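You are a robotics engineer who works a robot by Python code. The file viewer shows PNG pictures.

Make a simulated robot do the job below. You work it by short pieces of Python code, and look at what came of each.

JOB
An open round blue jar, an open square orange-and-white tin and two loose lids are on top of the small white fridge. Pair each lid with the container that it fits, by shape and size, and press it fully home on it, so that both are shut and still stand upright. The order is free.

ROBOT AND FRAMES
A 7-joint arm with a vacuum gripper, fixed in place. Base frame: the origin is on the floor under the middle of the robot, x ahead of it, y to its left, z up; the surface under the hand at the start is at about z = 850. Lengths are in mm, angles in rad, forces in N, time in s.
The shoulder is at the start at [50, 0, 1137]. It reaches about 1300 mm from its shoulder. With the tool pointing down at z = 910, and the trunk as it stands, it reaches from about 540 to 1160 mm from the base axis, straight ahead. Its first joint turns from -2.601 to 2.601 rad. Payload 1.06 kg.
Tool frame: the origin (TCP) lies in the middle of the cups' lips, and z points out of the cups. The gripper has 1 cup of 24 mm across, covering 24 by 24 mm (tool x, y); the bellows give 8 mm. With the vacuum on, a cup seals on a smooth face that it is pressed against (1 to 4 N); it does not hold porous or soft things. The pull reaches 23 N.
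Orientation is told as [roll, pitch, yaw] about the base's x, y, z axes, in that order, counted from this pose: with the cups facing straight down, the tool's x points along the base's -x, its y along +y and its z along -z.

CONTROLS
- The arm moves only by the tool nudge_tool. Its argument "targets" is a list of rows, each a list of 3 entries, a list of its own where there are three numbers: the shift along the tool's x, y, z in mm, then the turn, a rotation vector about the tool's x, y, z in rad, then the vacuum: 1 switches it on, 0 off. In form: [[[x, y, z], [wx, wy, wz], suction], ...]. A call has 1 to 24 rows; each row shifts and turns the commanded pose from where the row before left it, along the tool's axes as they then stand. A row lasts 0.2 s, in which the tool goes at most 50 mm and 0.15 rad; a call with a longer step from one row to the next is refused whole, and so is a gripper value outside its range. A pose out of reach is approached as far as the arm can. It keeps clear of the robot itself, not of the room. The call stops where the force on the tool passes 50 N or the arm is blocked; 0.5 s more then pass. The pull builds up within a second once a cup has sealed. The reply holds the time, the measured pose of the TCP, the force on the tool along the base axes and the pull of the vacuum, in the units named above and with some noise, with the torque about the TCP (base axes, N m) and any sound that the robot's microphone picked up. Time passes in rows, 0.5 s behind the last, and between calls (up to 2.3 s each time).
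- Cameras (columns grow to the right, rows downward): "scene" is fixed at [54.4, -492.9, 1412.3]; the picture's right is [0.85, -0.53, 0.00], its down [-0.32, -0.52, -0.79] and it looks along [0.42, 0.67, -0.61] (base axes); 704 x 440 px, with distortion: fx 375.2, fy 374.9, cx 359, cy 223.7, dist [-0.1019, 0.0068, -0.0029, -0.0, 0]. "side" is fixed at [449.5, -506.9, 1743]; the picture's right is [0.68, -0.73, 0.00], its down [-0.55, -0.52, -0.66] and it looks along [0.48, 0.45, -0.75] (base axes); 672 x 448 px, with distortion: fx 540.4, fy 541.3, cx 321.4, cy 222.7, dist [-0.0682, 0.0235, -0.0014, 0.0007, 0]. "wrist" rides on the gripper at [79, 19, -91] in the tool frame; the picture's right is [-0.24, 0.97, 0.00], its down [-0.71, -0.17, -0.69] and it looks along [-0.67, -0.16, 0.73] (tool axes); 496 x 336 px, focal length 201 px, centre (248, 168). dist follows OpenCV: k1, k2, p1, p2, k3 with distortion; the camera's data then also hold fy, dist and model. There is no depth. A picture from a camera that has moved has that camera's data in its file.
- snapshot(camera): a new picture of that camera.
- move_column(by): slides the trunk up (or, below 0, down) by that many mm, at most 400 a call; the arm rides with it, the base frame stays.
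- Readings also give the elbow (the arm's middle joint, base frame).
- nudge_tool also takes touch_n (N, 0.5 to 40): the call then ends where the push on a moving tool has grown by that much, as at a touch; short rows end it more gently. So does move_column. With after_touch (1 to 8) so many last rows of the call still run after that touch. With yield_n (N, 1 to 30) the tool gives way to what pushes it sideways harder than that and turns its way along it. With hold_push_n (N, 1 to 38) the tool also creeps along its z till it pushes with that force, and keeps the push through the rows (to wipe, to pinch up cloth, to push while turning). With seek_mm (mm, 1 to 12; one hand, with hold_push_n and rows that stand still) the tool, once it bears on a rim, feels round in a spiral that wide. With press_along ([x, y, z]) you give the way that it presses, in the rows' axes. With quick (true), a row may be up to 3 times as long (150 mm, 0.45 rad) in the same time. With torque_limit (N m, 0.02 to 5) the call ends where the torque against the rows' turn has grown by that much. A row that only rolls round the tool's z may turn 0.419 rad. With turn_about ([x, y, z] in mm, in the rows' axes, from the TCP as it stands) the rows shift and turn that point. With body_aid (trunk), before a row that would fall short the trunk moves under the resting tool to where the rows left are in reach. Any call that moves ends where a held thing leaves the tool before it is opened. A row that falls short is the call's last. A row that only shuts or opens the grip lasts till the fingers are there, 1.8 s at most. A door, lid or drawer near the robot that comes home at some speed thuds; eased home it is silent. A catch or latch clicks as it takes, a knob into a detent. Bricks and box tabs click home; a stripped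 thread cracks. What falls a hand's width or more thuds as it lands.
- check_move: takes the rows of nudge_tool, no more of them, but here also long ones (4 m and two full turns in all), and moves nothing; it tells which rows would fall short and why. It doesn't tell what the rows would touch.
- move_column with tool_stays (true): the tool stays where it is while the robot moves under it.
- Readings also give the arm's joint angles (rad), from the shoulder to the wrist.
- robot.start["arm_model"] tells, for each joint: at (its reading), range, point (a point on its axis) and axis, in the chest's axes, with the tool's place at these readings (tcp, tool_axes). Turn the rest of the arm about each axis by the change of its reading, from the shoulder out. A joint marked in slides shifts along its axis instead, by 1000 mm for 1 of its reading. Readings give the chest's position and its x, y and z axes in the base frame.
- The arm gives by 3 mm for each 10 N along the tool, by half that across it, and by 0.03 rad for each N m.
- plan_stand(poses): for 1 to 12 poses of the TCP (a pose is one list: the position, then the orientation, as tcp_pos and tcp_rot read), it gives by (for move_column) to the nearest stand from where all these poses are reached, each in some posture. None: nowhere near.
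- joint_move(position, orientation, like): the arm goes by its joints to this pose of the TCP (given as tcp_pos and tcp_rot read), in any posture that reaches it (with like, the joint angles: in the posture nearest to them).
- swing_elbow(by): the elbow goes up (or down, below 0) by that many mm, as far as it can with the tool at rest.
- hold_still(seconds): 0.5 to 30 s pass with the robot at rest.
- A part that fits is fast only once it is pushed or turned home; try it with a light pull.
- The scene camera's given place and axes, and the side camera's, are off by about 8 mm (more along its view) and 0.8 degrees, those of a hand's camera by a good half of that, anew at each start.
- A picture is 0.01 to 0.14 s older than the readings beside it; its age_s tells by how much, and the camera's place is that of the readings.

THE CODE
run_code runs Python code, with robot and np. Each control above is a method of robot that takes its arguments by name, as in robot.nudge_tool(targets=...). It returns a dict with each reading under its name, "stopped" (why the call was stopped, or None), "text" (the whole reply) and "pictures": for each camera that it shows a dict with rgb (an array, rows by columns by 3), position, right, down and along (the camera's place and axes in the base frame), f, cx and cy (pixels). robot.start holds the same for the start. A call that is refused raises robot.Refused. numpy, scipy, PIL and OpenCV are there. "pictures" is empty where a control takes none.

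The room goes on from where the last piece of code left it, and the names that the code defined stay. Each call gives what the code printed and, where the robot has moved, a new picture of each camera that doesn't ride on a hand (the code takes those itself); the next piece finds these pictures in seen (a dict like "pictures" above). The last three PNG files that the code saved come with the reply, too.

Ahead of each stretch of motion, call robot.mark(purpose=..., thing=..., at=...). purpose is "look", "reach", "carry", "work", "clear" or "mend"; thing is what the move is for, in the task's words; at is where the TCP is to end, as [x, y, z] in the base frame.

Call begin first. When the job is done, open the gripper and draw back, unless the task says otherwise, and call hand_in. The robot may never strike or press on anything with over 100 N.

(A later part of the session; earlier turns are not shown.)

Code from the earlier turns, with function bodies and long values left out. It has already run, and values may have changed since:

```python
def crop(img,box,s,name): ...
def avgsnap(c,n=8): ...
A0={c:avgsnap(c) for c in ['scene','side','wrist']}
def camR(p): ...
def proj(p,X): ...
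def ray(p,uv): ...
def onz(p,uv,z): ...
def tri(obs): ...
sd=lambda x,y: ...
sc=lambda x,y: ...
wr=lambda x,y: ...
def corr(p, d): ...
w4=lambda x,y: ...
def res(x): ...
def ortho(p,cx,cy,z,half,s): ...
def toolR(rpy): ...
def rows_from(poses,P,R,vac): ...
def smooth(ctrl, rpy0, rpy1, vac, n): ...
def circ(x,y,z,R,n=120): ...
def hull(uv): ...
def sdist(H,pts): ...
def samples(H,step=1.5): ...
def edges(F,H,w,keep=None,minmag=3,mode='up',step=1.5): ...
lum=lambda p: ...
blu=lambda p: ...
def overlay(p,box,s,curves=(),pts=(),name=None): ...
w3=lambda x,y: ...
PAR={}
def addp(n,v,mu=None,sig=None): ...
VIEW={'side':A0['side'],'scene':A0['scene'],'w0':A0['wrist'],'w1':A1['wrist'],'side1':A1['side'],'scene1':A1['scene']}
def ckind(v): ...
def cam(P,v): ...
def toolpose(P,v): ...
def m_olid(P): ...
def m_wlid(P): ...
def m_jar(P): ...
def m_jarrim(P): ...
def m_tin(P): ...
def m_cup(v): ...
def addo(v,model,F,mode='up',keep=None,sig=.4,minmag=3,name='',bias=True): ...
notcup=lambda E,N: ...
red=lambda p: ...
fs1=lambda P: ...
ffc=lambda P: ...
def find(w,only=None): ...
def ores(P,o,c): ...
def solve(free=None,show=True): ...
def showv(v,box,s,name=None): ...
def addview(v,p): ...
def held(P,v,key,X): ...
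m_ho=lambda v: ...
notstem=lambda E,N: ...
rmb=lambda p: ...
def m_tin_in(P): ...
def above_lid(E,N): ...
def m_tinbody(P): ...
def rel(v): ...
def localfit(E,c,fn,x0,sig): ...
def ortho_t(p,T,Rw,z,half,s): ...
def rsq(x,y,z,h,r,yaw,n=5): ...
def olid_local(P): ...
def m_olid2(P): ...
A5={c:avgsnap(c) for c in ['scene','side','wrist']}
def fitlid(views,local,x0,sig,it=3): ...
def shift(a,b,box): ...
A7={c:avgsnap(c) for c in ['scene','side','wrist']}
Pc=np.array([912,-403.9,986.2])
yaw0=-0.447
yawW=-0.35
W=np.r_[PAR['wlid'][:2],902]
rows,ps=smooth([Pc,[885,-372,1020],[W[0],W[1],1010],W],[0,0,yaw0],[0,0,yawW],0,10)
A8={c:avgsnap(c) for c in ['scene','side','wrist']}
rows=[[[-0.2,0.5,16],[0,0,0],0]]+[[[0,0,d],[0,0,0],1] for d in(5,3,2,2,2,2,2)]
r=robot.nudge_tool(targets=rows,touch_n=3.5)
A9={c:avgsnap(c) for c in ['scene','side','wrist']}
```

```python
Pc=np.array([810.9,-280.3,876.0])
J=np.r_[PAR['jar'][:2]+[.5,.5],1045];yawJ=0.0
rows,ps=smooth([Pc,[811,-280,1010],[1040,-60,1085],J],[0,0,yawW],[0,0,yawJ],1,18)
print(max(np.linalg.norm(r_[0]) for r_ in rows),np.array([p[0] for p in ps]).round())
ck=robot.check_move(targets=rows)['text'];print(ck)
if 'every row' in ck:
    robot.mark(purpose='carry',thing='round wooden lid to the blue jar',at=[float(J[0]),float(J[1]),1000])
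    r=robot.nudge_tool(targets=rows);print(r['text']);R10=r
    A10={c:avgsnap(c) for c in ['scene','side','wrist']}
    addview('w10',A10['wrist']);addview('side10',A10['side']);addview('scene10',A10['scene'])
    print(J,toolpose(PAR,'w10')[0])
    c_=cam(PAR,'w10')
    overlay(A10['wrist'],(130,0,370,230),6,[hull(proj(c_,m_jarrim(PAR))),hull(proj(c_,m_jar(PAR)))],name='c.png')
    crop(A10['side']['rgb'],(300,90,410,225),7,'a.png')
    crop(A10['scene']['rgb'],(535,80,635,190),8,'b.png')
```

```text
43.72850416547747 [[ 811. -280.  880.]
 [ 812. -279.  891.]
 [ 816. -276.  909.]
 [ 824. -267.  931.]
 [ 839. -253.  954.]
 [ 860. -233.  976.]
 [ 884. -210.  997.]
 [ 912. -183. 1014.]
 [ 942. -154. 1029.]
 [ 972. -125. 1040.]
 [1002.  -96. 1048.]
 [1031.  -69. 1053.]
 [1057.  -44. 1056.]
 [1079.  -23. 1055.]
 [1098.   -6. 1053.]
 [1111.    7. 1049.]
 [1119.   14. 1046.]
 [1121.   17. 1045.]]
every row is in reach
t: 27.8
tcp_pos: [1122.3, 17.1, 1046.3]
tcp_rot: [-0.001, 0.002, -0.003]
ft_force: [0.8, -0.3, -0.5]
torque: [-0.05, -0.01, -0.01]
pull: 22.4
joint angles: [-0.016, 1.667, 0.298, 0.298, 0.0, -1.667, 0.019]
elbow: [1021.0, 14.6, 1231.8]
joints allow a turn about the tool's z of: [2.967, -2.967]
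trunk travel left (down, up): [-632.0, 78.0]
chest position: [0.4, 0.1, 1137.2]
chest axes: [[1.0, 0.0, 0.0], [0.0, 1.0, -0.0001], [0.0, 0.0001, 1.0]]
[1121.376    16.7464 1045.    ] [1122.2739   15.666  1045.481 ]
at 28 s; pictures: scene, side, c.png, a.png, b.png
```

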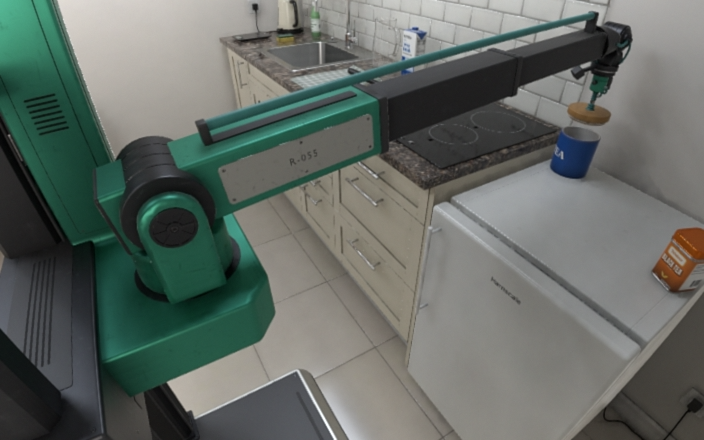

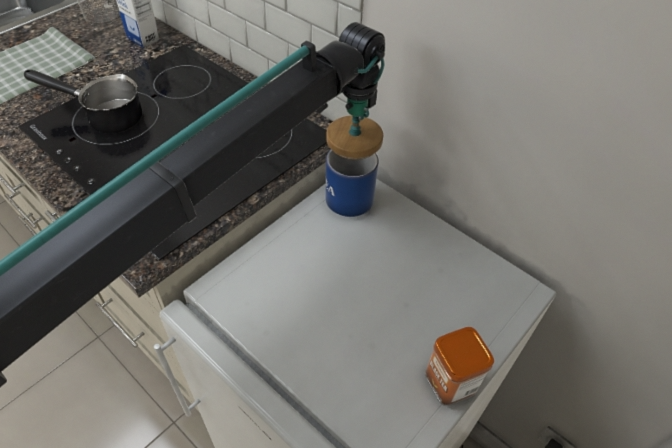

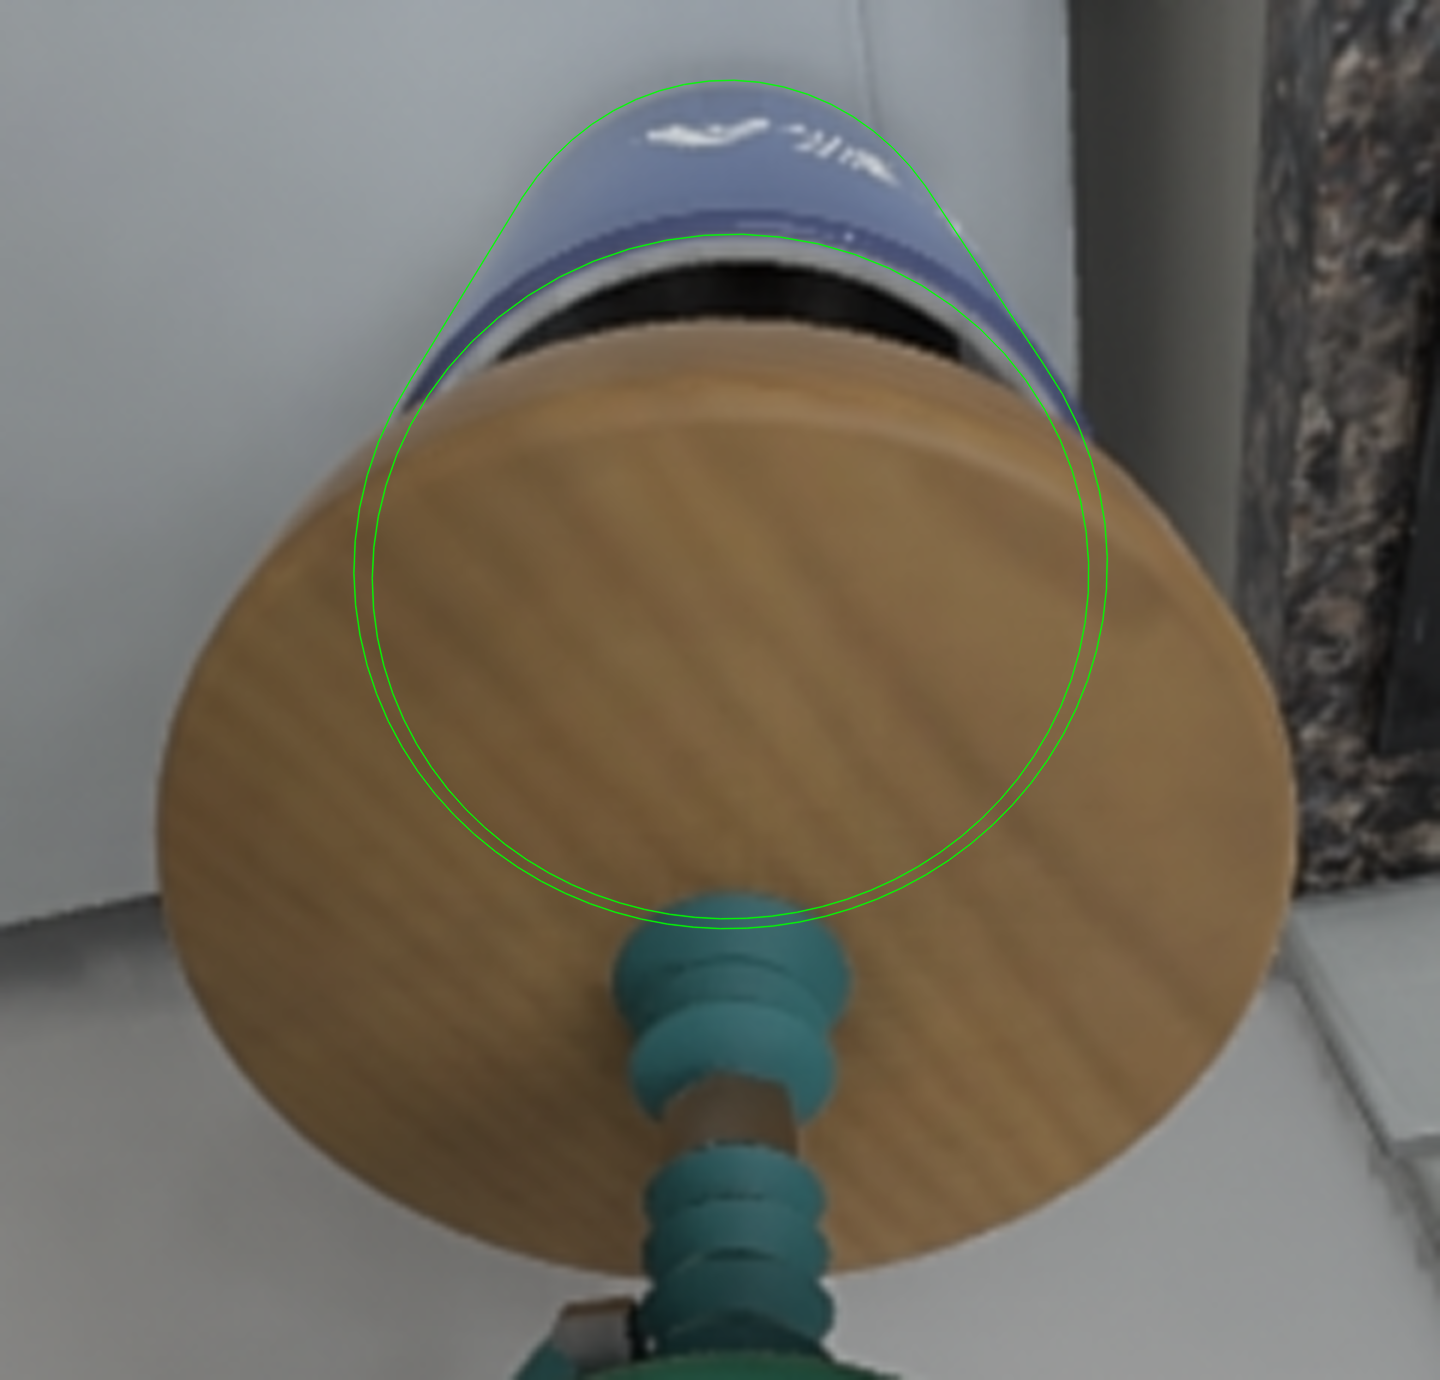

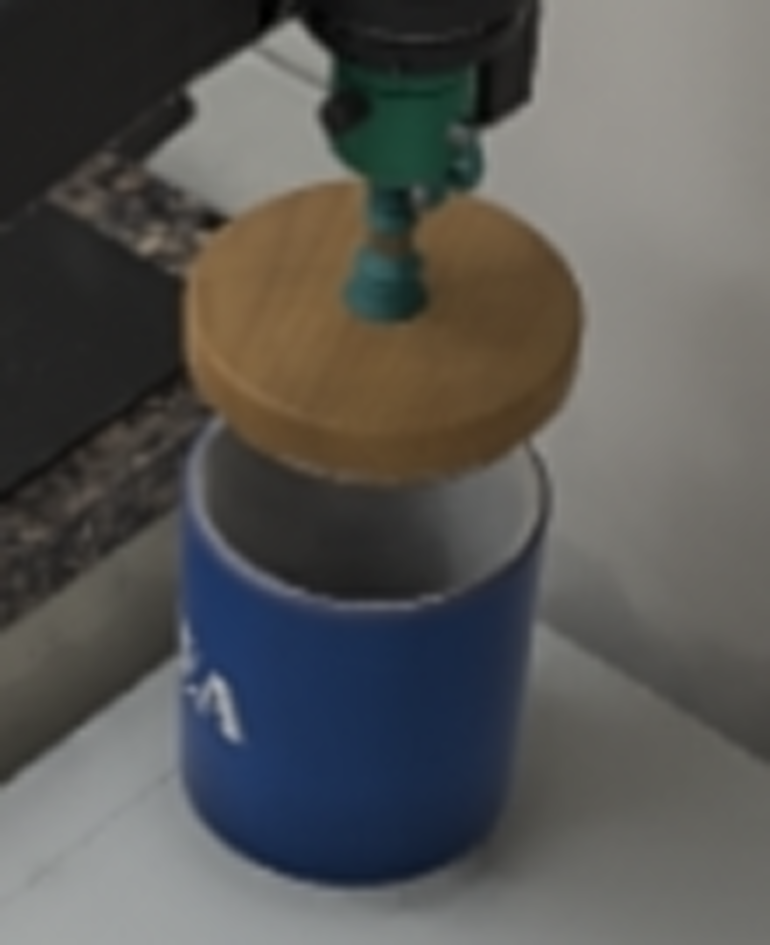

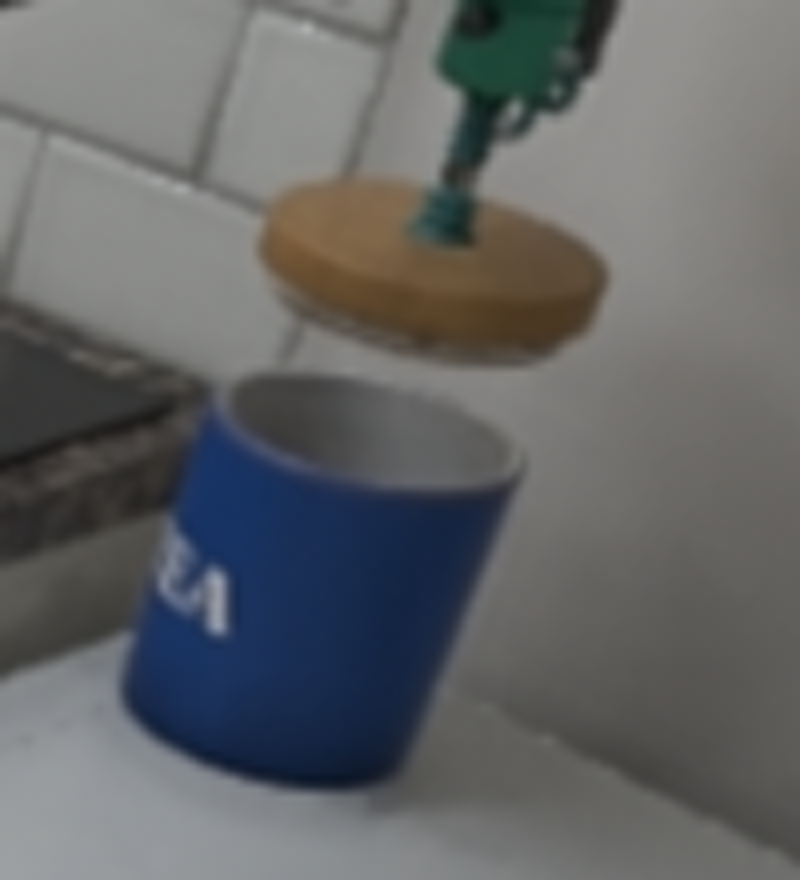

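```python
addp('hw',[0,0,0,0,0,0],sig=[3,3,2,.008,.008,.001])
def wlid_local(P):
    x,y,h,R,t=P['wlid']
    return np.vstack([circ(0,0,-t,R,72),circ(0,0,-1.5,R,72),circ(0,0,0,R-1.5,72)])
m_hw=lambda v:(lambda P:held(P,v,'hw',wlid_local(P)))
for v in['w4','w5','w6','w7']:
    VIEW.pop(v,None);PAR.pop('d'+v,None)
addo('w8',m_wlid,blu,keep=notstem,name='wlid');addo('w9',m_wlid,blu,keep=notstem,name='wlid')
addo('w10',m_hw('w10'),blu,keep=lambda E,N:notstem(E,N)&((E[:,0]<195)|(E[:,1]>160)),name='hw')
addo('w10',m_hw('w10'),red,mode='down',keep=lambda E,N:((E[:,0]>215)&(E[:,0]<288)&(E[:,1]<80))|((E[:,0]>315)&(E[:,1]<125)),name='hw2')
addo('side10',m_hw('w10'),blu,keep=lambda E,N:((E[:,0]>370)&(E[:,1]<150))|((E[:,0]>335)&(E[:,0]<350)&(E[:,1]<125)),name='hw')
addo('side10',m_hw('w10'),red,mode='down',keep=lambda E,N:(E[:,0]<329)&(E[:,1]>131),name='hw2')
addo('scene10',m_hw('w10'),blu,keep=lambda E,N:(N[:,1]<.5)&(abs(E[:,0]-591)>5),name='hw')
addp('jr',[48.5,52.2],sig=[1,1])
m_jin=lambda P:circ(*P['jar'][:2],P['zf'][0]+P['jar'][2]-1,P['jr'][0],144)
m_jmid=lambda P:circ(*P['jar'][:2],P['zf'][0]+P['jar'][2],P['jr'][1],144)
m_jout=lambda P:circ(*P['jar'][:2],P['zf'][0]+P['jar'][2]-2,P['jar'][3],144)
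ab10=lambda E,N:sdist(hull(proj(cam(PAR,'w10'),m_hw('w10')(PAR))),E)>2
addo('w10',m_jin,lum,keep=ab10,name='jin');addo('w10',m_jmid,red,mode='down',keep=ab10,name='jmid');addo('w10',m_jout,lum,keep=ab10,name='jout')
find(1.3);solve(show=False);find(1.1);solve()
L=held(PAR,'w10','hw',np.array([[0,0,-26.5],[0,0,0]]));print('\nplug',L[0],'axis',(L[1]-L[0])/26.5,'jar',PAR['jar'][:2],PAR['zf']+PAR['jar'][2],toolpose(PAR,'w10')[0])
showv('w10',(130,0,370,230),6,'c.png');showv('side10',(300,90,410,225),7,'a.png');showv('scene10',(535,80,635,190),8,'b.png');
```

```text
cost 128.68284464648758
side [ 1.5498  0.4047 -1.6816  0.0005  0.0109 -0.0058] +- [1.72  1.51  1.085 0.001 0.002 0.001]
scene [ 5.8739  0.9988 10.4874 -0.0087 -0.009  -0.0093] +- [1.557 1.224 1.246 0.001 0.001 0.001]
wrist [-1.4039 -0.0838 -4.2841  0.0003 -0.0011 -0.0025] +- [0.598 0.658 0.751 0.001 0.001 0.001]
zf [849.248] +- [0.84]
olid [810.453 -80.466  17.637  38.079  14.831  -0.001] +- [0.64 0.62 0.31 0.13 0.3  0.  ]
wlid [ 810.64  -280.464   26.525   57.148   16.755] +- [0.64 0.63 0.34 0.12 0.24]
jar [1121.505   17.211  123.637   54.561   48.955] +- [0.82 0.79 0.35 0.16 0.44]
tin [ 911.369 -404.528  112.825   35.288   13.329   -0.45 ] +- [0.74 0.71 0.39 0.17 0.42 0.  ]
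off [ 78.983  18.423 -90.517] +- [0.6  0.61 0.68]
cupR [12.156] +- [0.08]
bias [ 0.042 -0.114 -0.043] +- [0.06 0.05 0.06]
dw0 [ 0.2417  0.3132 -0.084  -0.0013  0.0001  0.0008] +- [0.33 0.32 0.3  0.   0.   0.  ]
dw1 [-0.5547 -0.1649  0.2009  0.      0.0002 -0.0013] +- [0.24 0.24 0.24 0.   0.   0.  ]
s1 [ 985.088 -248.617] +- [0.99 0.89]
fc [1216.874 -452.606  848.121] +- [2.18 1.58 1.54]
dw2 [ 0.5265 -0.3033 -0.1706  0.0011 -0.0002  0.0004] +- [0.24 0.25 0.25 0.   0.   0.  ]
dw3 [-0.1161 -0.0786  0.0765  0.0002 -0.0001 -0.    ] +- [0.3  0.31 0.34 0.   0.   0.  ]
ho [-0.698 -0.698  0.195  0.003 -0.002 -0.006] +- [0.34 0.15 0.43 0.01 0.01 0.  ]
tw [-0.013] +- [0.25]
tb [37. 13. 16.] +- [2. 2. 3.]
dw8 [ 0.3815  0.1369  0.1153 -0.0001  0.0004  0.0001] +- [0.25 0.25 0.25 0.   0.   0.  ]
dw9 [-0.195   0.1633 -0.2059 -0.     -0.0001  0.    ] +- [0.25 0.25 0.24 0.   0.   0.  ]
dw10 [-0.2272 -0.0905  0.0172 -0.     -0.0002 -0.0001] +- [0.34 0.33 0.33 0.   0.   0.  ]
hw [-0.756 -0.39  -0.298 -0.002 -0.003 -0.   ] +- [0.33 0.13 0.43 0.   0.   0.  ]
jr [49.585 52.357] +- [0.17 0.17]
side olid 97 0.05 0.22 | side wlid 124 -0.04 0.09 | scene olid 69 0.01 0.16 | scene wlid 70 0.01 0.15 | w0 olid 103 -0.05 0.18 | w0 wlid 122 -0.06 0.2 | w1 olid 116 -0.05 0.22 | w1 wlid 74 -0.05 0.19 | side jar 74 -0.05 0.24 | scene jar 54 0.02 0.13 | w0 jar 61 -0.15 0.24 | w1 jar 74 0.04 0.2 | side jarrim 87 0.02 0.14 | scene jarrim 57 -0.19 0.29 | w0 jarrim 72 0.01 0.15 | side tin 100 0.06 0.23 | w0 tin 73 0.04 0.21 | scene tin 39 -0.09 0.27 | w1 tin 25 -0.06 0.2 | w0 cup 46 0.05 0.21 | side1 cup 14 -0.04 0.08 | scene1 cup 8 0.11 0.17 | scene cup 10 0.09 0.13 | w2 olid 154 0.03 0.21 | w2 jar 50 -0.01 0.24 | w2 wlid 25 0.04 0.2 | w3 hlid 112 -0.04 0.36 | w3 hlid2 32 0.22 0.42 | side3 hlid 43 -0.03 0.22 |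 scene3 hlid 25 -0.18 0.28 | w3 tin 44 0.02 0.25 | w3 wlid 0   | w8 wlid 181 0.04 0.21 | w9 wlid 204 0.03 0.21 | w10 hw 115 -0.04 0.19 | w10 hw2 53 0.04 0.1 | side10 hw 36 0.05 0.08 | side10 hw2 12 0.04 0.15 | scene10 hw 34 0.01 0.15 | w10 jin 36 -0.02 0.08 | w10 jmid 47 -0.03 0.23 | w10 jout 54 0.05 0.23 | 
plug [1121.4699   15.1936 1018.6036] axis [-0.0016  0.0055  1.    ] jar [1121.505   17.211] [972.8847] [1122.1865   15.7275 1045.3985]
at 28 s; pictures: c.png, a.png, b.png
```

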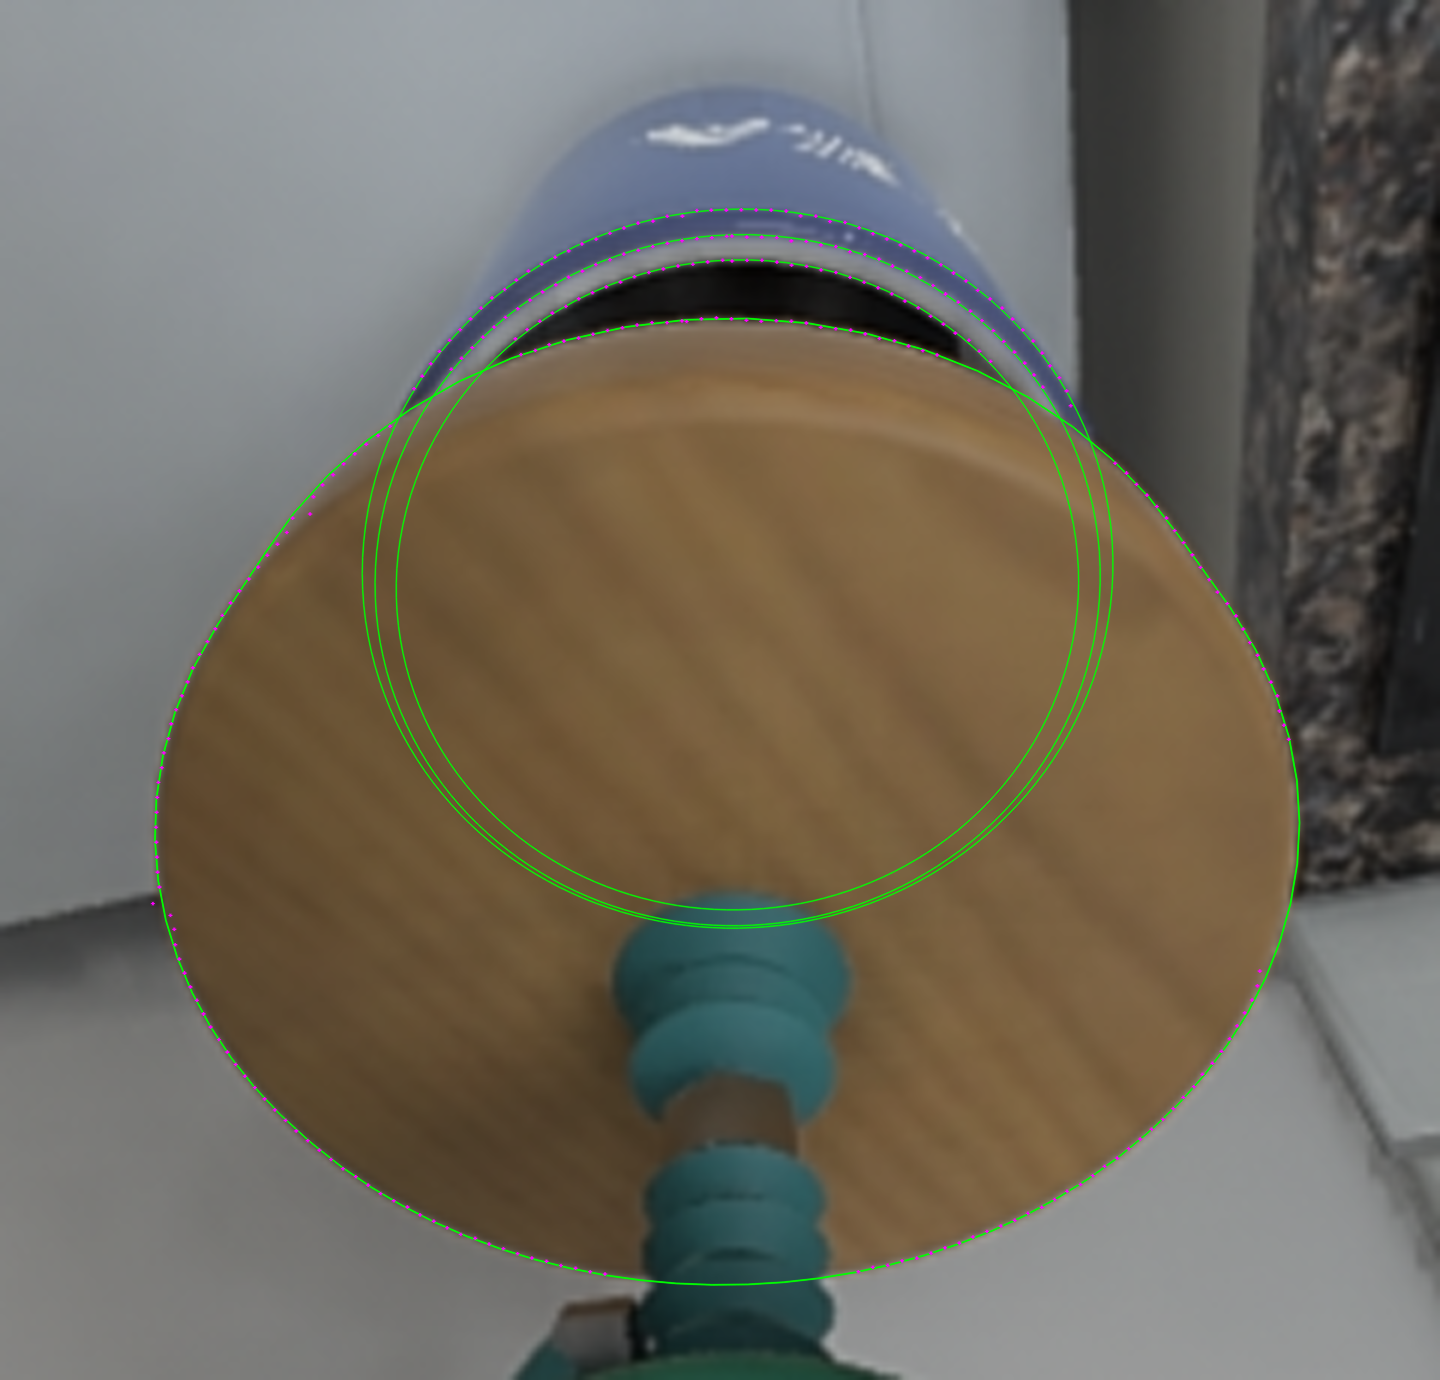

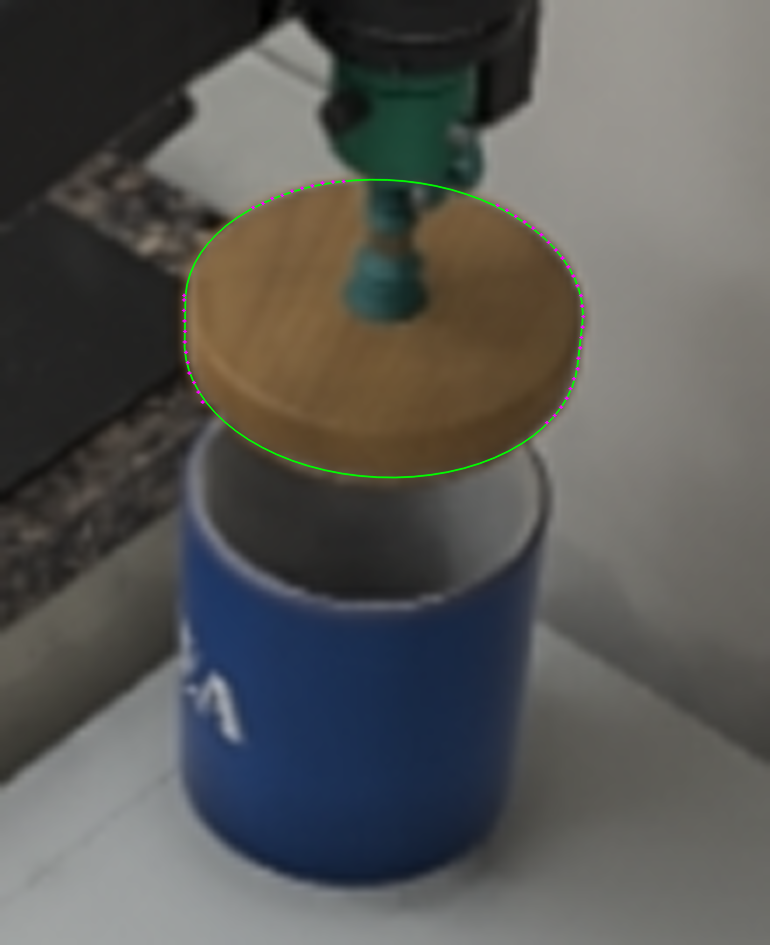

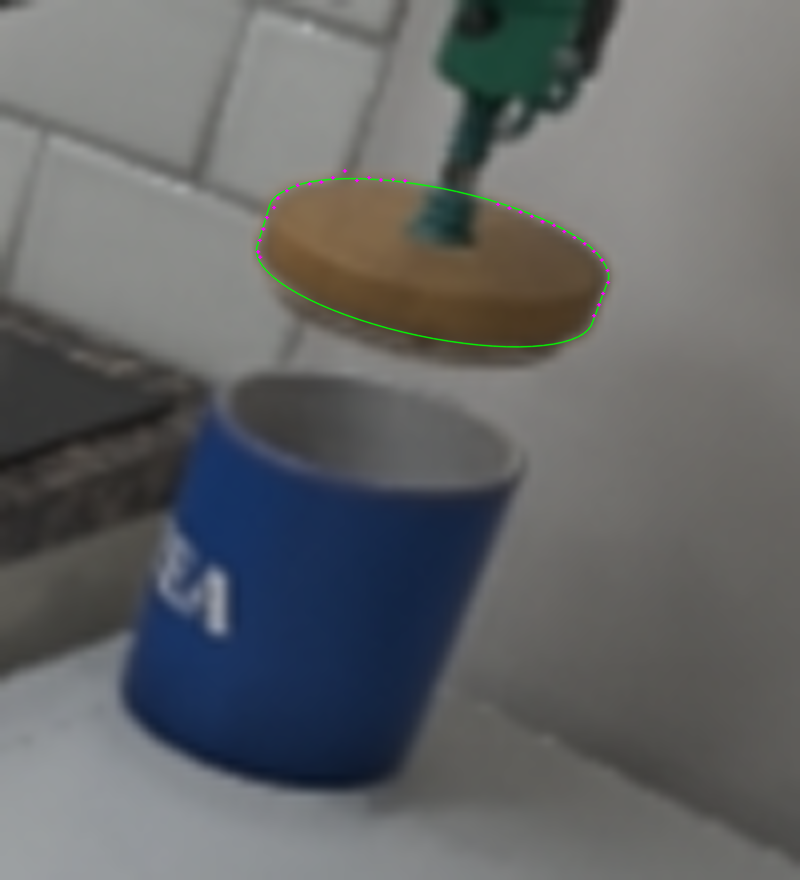

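```python
robot.mark(purpose='carry',thing='round wooden lid onto the blue jar',at=[1122.2,17.7,991])
rows=[[[-0.1,2.1,20],[0,0,0],1],[[0,0,21],[0,0,0],1]]+[[[0,0,2],[0,0,0],1]]*10
r=robot.nudge_tool(targets=rows,touch_n=5);print(r['text']);R11=r
A11={c:avgsnap(c) for c in ['scene','side','wrist']}
addview('w11',A11['wrist']);print(toolpose(PAR,'w11')[0])
crop(A11['wrist']['rgb'],(130,0,370,230),4,'c.png')
crop(A11['side']['rgb'],(300,110,410,225),7,'a.png')
crop(A11['scene']['rgb'],(535,100,635,190),8,'b.png')
```

```text
t: 31.1
tcp_pos: [1123.6, 18.9, 999.2]
tcp_rot: [-0.001, 0.002, -0.003]
ft_force: [0.4, 0.3, 0.5]
torque: [0.02, -0.01, 0.0]
pull: 23.0
joint angles: [-0.017, 1.623, 0.297, 0.297, 0.0, -1.623, 0.021]
elbow: [1022.2, 15.8, 1185.8]
joints allow a turn about the tool's z of: [2.967, -2.967]
trunk travel left (down, up): [-632.0, 78.0]
chest position: [0.3, -0.0, 1137.2]
chest axes: [[1.0, 0.0, 0.0001], [0.0, 1.0, 0.0], [-0.0001, 0.0, 1.0]]
stopped in row 8: the force on the tool changed by as much as was asked; the commanded pose now lies on the row's line, as far along as the tool got
[1122.413    18.5649  997.141 ]
at 31 s; pictures: scene, side, c.png, a.png, b.png
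```

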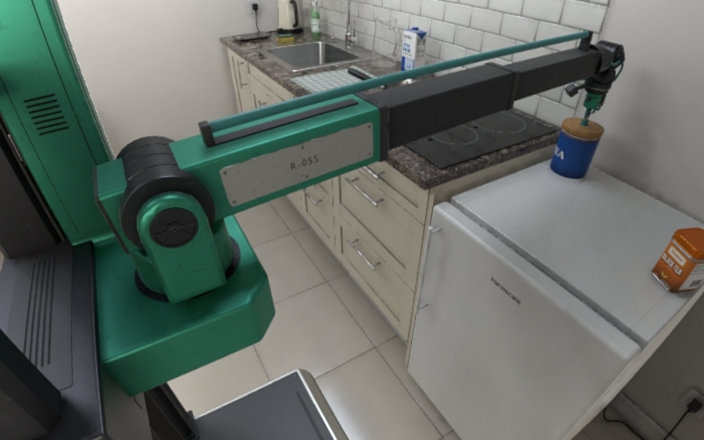

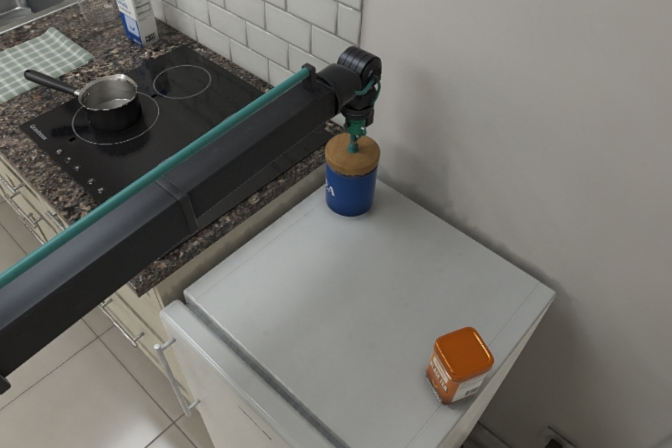

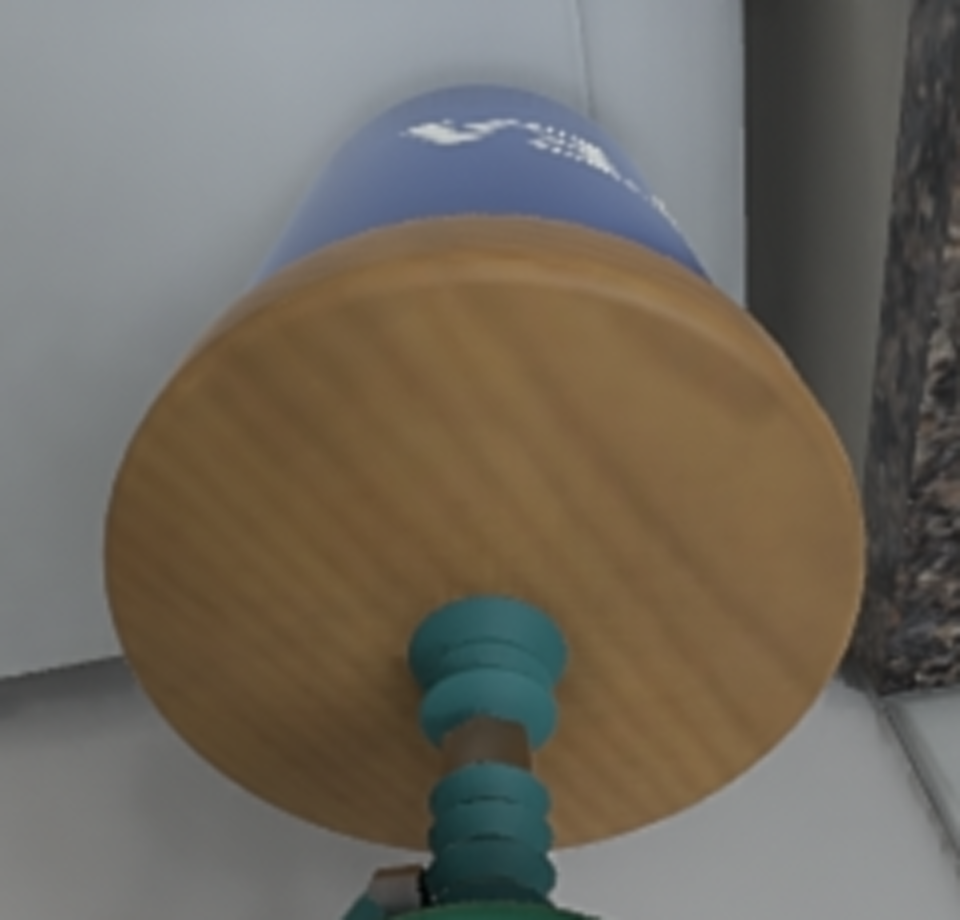

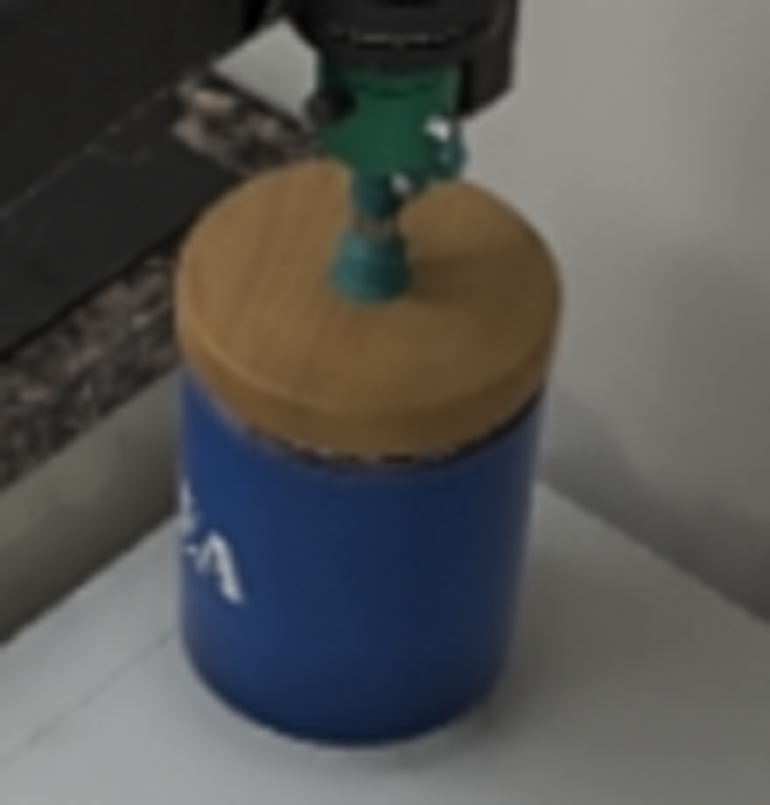

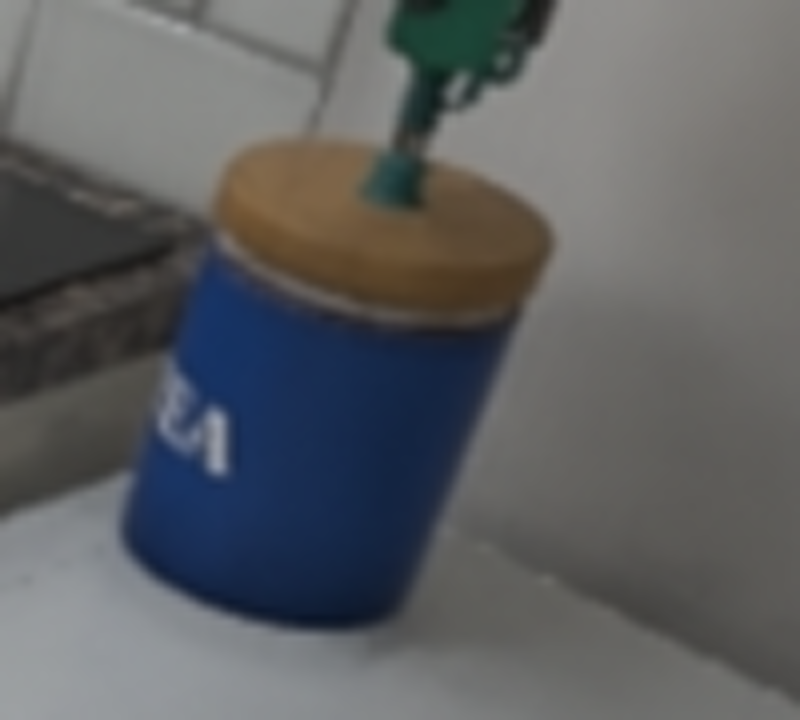

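```python
addview('side11',A11['side']);addview('scene11',A11['scene'])
addp('hw11',PAR['hw'],sig=[.2,.2,1,.006,.006,.001])
m11=lambda P:held(P,'w11','hw11',wlid_local(P))
addo('w11',m11,blu,keep=lambda E,N:notstem(E,N)&((E[:,0]<300)|(E[:,1]>175)),name='hw')
addo('side11',m11,blu,keep=lambda E,N:((E[:,0]>368)&(E[:,1]<163)),name='hw')
addo('side11',m11,red,mode='down',keep=lambda E,N:(E[:,0]<329)&(E[:,1]<158),name='hw2',sig=.7)
addo('scene11',m11,blu,keep=lambda E,N:(N[:,1]<.5)&(abs(E[:,0]-585)>5)&~((E[:,0]<565)&(E[:,1]>125)),name='hw')
ab11=lambda E,N:sdist(hull(proj(cam(PAR,'w11'),m11(PAR))),E)>3
addo('w11',m_jar,red,keep=lambda E,N:ab11(E,N)&(E[:,1]>28),name='jar',minmag=1.5,sig=.6)
find(1.1);solve()
L=held(PAR,'w11','hw11',np.array([[0,0,-26.5],[0,0,0]]));print('\nplug',L[0],'axis',(L[1]-L[0])/26.5,'jar',PAR['jar'][:2],PAR['zf']+PAR['jar'][2],toolpose(PAR,'w11')[0])
print(shift(A0['scene'],A11['scene'],(550,146,590,180)),shift(A0['side'],A11['side'],(324,183,378,218)))
showv('w11',(130,0,370,230),5,'c.png');
```

```text
cost 143.3854440283536
side [ 1.5585  0.2919 -1.6318  0.0005  0.0107 -0.0058] +- [1.654 1.486 1.054 0.001 0.002 0.001]
scene [ 6.047   0.8411 10.7971 -0.0089 -0.0091 -0.0097] +- [1.502 1.165 1.201 0.001 0.001 0.001]
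wrist [-1.3327  0.0257 -4.7768  0.0006 -0.0011 -0.0028] +- [0.594 0.651 0.674 0.001 0.001 0.001]
zf [849.369] +- [0.78]
olid [810.284 -80.316  17.732  38.084  14.783  -0.001] +- [0.6  0.6  0.31 0.13 0.3  0.  ]
wlid [ 810.454 -280.308   26.722   57.147   16.625] +- [0.62 0.62 0.32 0.11 0.23]
jar [1121.555   17.536  123.505   54.566   48.977] +- [0.72 0.72 0.35 0.15 0.44]
tin [ 911.166 -404.342  113.055   35.262   13.271   -0.45 ] +- [0.71 0.68 0.38 0.17 0.42 0.  ]
off [ 79.091  18.391 -90.534] +- [0.6  0.6  0.68]
cupR [12.177] +- [0.08]
bias [ 0.045 -0.109 -0.024] +- [0.06 0.05 0.06]
dw0 [ 0.313   0.3307 -0.0714 -0.0014  0.0002  0.0009] +- [0.33 0.32 0.29 0.   0.   0.  ]
dw1 [-0.5136 -0.1706  0.2325  0.0001  0.0003 -0.0012] +- [0.24 0.24 0.23 0.   0.   0.  ]
s1 [ 985.043 -248.501] +- [0.96 0.86]
fc [1216.693 -452.332  848.364] +- [2.14 1.54 1.51]
dw2 [ 0.5527 -0.3578 -0.1275  0.0012 -0.0002  0.0003] +- [0.24 0.24 0.25 0.   0.   0.  ]
dw3 [-0.1316 -0.1129  0.0936  0.0003 -0.0001 -0.    ] +- [0.3  0.3  0.34 0.   0.   0.  ]
ho [-0.978 -0.603  0.548  0.002 -0.001 -0.007] +- [0.24 0.15 0.35 0.01 0.01 0.  ]
tw [-0.035] +- [0.25]
tb [37. 13. 16.] +- [2. 2. 3.]
dw8 [ 0.3549  0.1377  0.1817 -0.0001  0.0004  0.0001] +- [0.25 0.25 0.25 0.   0.   0.  ]
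dw9 [-0.2285  0.1575 -0.1311 -0.     -0.0001  0.    ] +- [0.25 0.25 0.24 0.   0.   0.  ]
dw10 [-0.0257 -0.1306  0.3912 -0.0001  0.      0.    ] +- [0.29 0.29 0.29 0.   0.   0.  ]
hw [-1.131 -0.292  0.06  -0.002 -0.003 -0.   ] +- [0.18 0.11 0.3  0.   0.   0.  ]
jr [49.583 52.361] +- [0.17 0.17]
dw11 [-0.2445  0.1437 -0.5978  0.0001 -0.0003 -0.0001] +- [0.3  0.29 0.3  0.   0.   0.  ]
hw11 [-0.643 -0.552  0.142  0.002  0.003 -0.   ] +- [0.17 0.14 0.3  0.   0.   0.  ]
side olid 97 0.04 0.15 | side wlid 124 -0.05 0.11 | scene olid 69 0.02 0.18 | scene wlid 70 0.01 0.14 | w0 olid 103 -0.06 0.14 | w0 wlid 122 -0.05 0.21 | w1 olid 116 -0.03 0.22 | w1 wlid 74 -0.02 0.16 | side jar 74 -0.04 0.31 | scene jar 54 0.02 0.09 | w0 jar 61 -0.14 0.24 | w1 jar 74 0.03 0.21 | side jarrim 87 0.03 0.14 | scene jarrim 57 -0.2 0.31 | w0 jarrim 72 0.02 0.19 | side tin 100 0.05 0.23 | w0 tin 73 0.0 0.2 | scene tin 39 -0.09 0.3 | w1 tin 25 -0.04 0.18 | w0 cup 46 0.11 0.21 | side1 cup 14 -0.12 0.18 | scene1 cup 8 0.07 0.11 | scene cup 10 0.03 0.13 | w2 olid 154 0.04 0.21 | w2 jar 50 -0.04 0.23 | w2 wlid 25 0.1 0.17 | w3 hlid 112 0.0 0.35 | w3 hlid2 32 0.16 0.38 | side3 hlid 44 -0.03 0.18 | scene3 hlid 25 -0.18 0.29 | w3 tin 44 0.06 0.24 | w3 wlid 0   | w8 wlid 181 0.05 0.21 | w9 wlid 205 0.01 0.21 | w10 hw 115 -0.01 0.17 | w10 hw2 53 0.04 0.1 | side10 hw 36 0.02 0.09 | side10 hw2 12 0.01 0.09 | scene10 hw 34 -0.01 0.16 | w10 jin 37 -0.05 0.1 | w10 jmid 47 -0.04 0.24 | w10 jout 53 0.05 0.22 | w11 hw 153 -0.09 0.28 | side11 hw 21 0.06 0.1 | side11 hw2 13 0.15 0.22 | scene11 hw 32 0.04 0.09 | w11 jar 36 -0.12 0.47 | 
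plug [1121.4129   17.8628  971.2967] axis [ 0.0036 -0.0005  1.    ] jar [1121.5553   17.5356] [972.8739] [1122.1533   18.399   997.6532]
(0.9988106149441113, array([0.0572, 0.025 ])) (0.9978009919282016, array([0.079 , 0.0105]))
at 31 s; pictures: c.png
```

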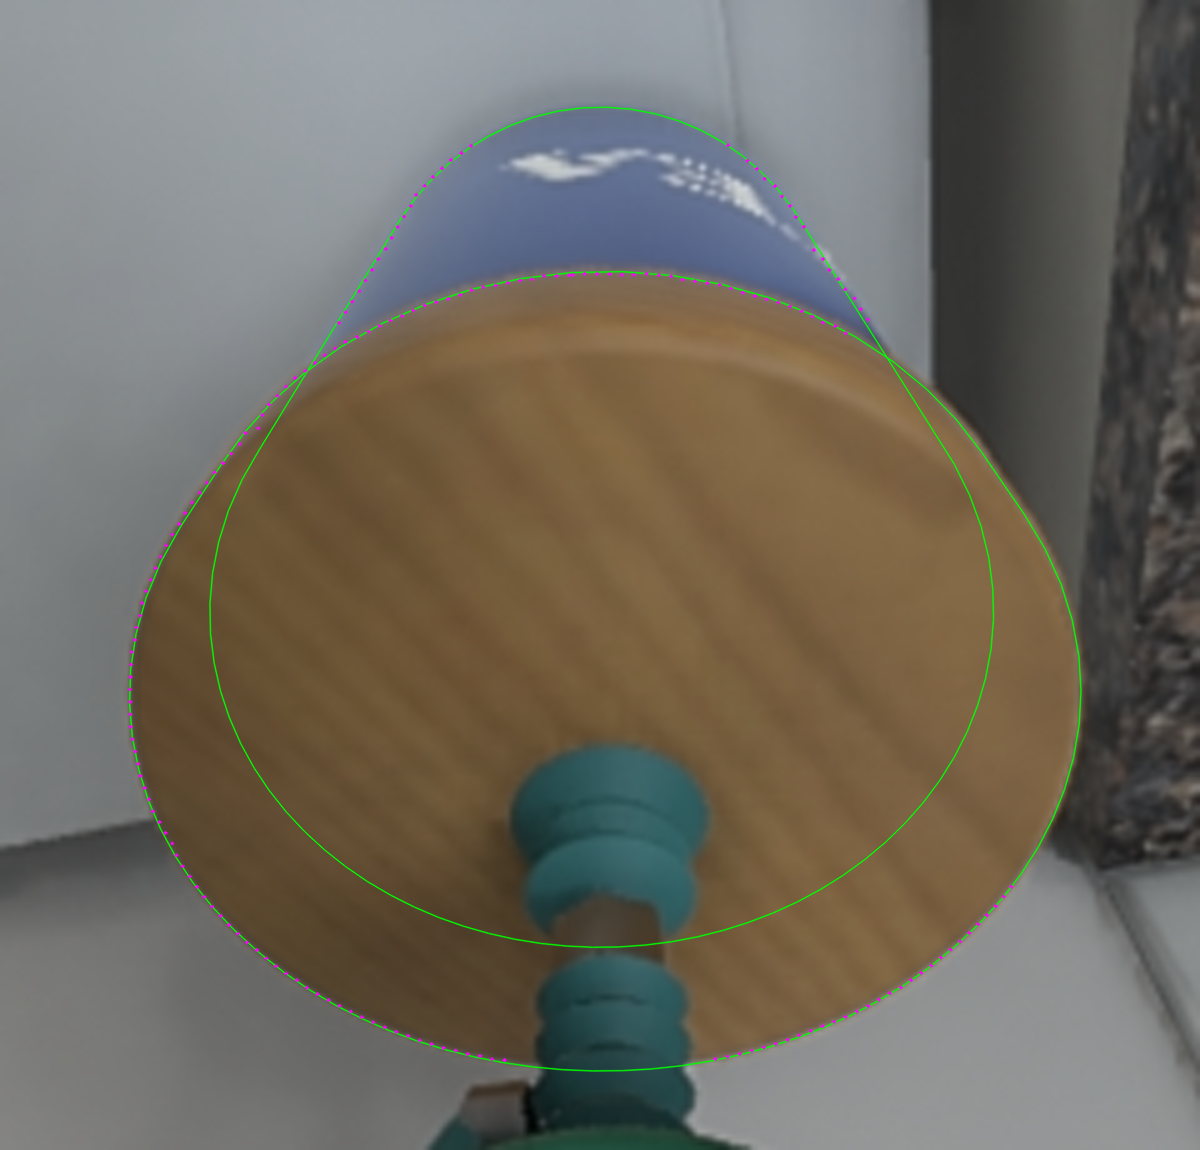

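```python
robot.mark(purpose='work',thing='press the round wooden lid home on the blue jar',at=[1122.2,18,983])
r=robot.nudge_tool(targets=[[[0,0,0],[0,0,0],1]]*10,hold_push_n=32);print(r['text']);R12=r
A12={c:avgsnap(c) for c in ['scene','side','wrist']}
addview('w12',A12['wrist']);print(toolpose(PAR,'w12')[0])
crop(A12['wrist']['rgb'],(130,0,370,240),4,'c.png')
crop(A12['side']['rgb'],(300,110,410,225),7,'a.png')
crop(A12['scene']['rgb'],(535,100,635,190),8,'b.png')
```

```text
t: 33.3
tcp_pos: [1124.5, 17.9, 986.5]
tcp_rot: [0.005, 0.007, -0.005]
ft_force: [11.5, -2.8, 29.4]
mean force: [7.8, -1.36, 19.57]
torque: [0.19, 0.47, -0.04]
pull: 23.1
joint angles: [-0.016, 1.607, 0.298, 0.298, 0.005, -1.614, 0.021]
elbow: [1027.6, 15.4, 1174.1]
joints allow a turn about the tool's z of: [2.967, -2.967]
trunk travel left (down, up): [-632.0, 78.0]
chest position: [-2.2, -1.2, 1136.4]
chest axes: [[1.0, -0.0001, 0.0023], [0.0001, 1.0, 0.0002], [-0.0023, -0.0002, 1.0]]
[1124.2503   17.8776  986.344 ]
at 33 s; pictures: scene, side, c.png, a.png, b.png
```

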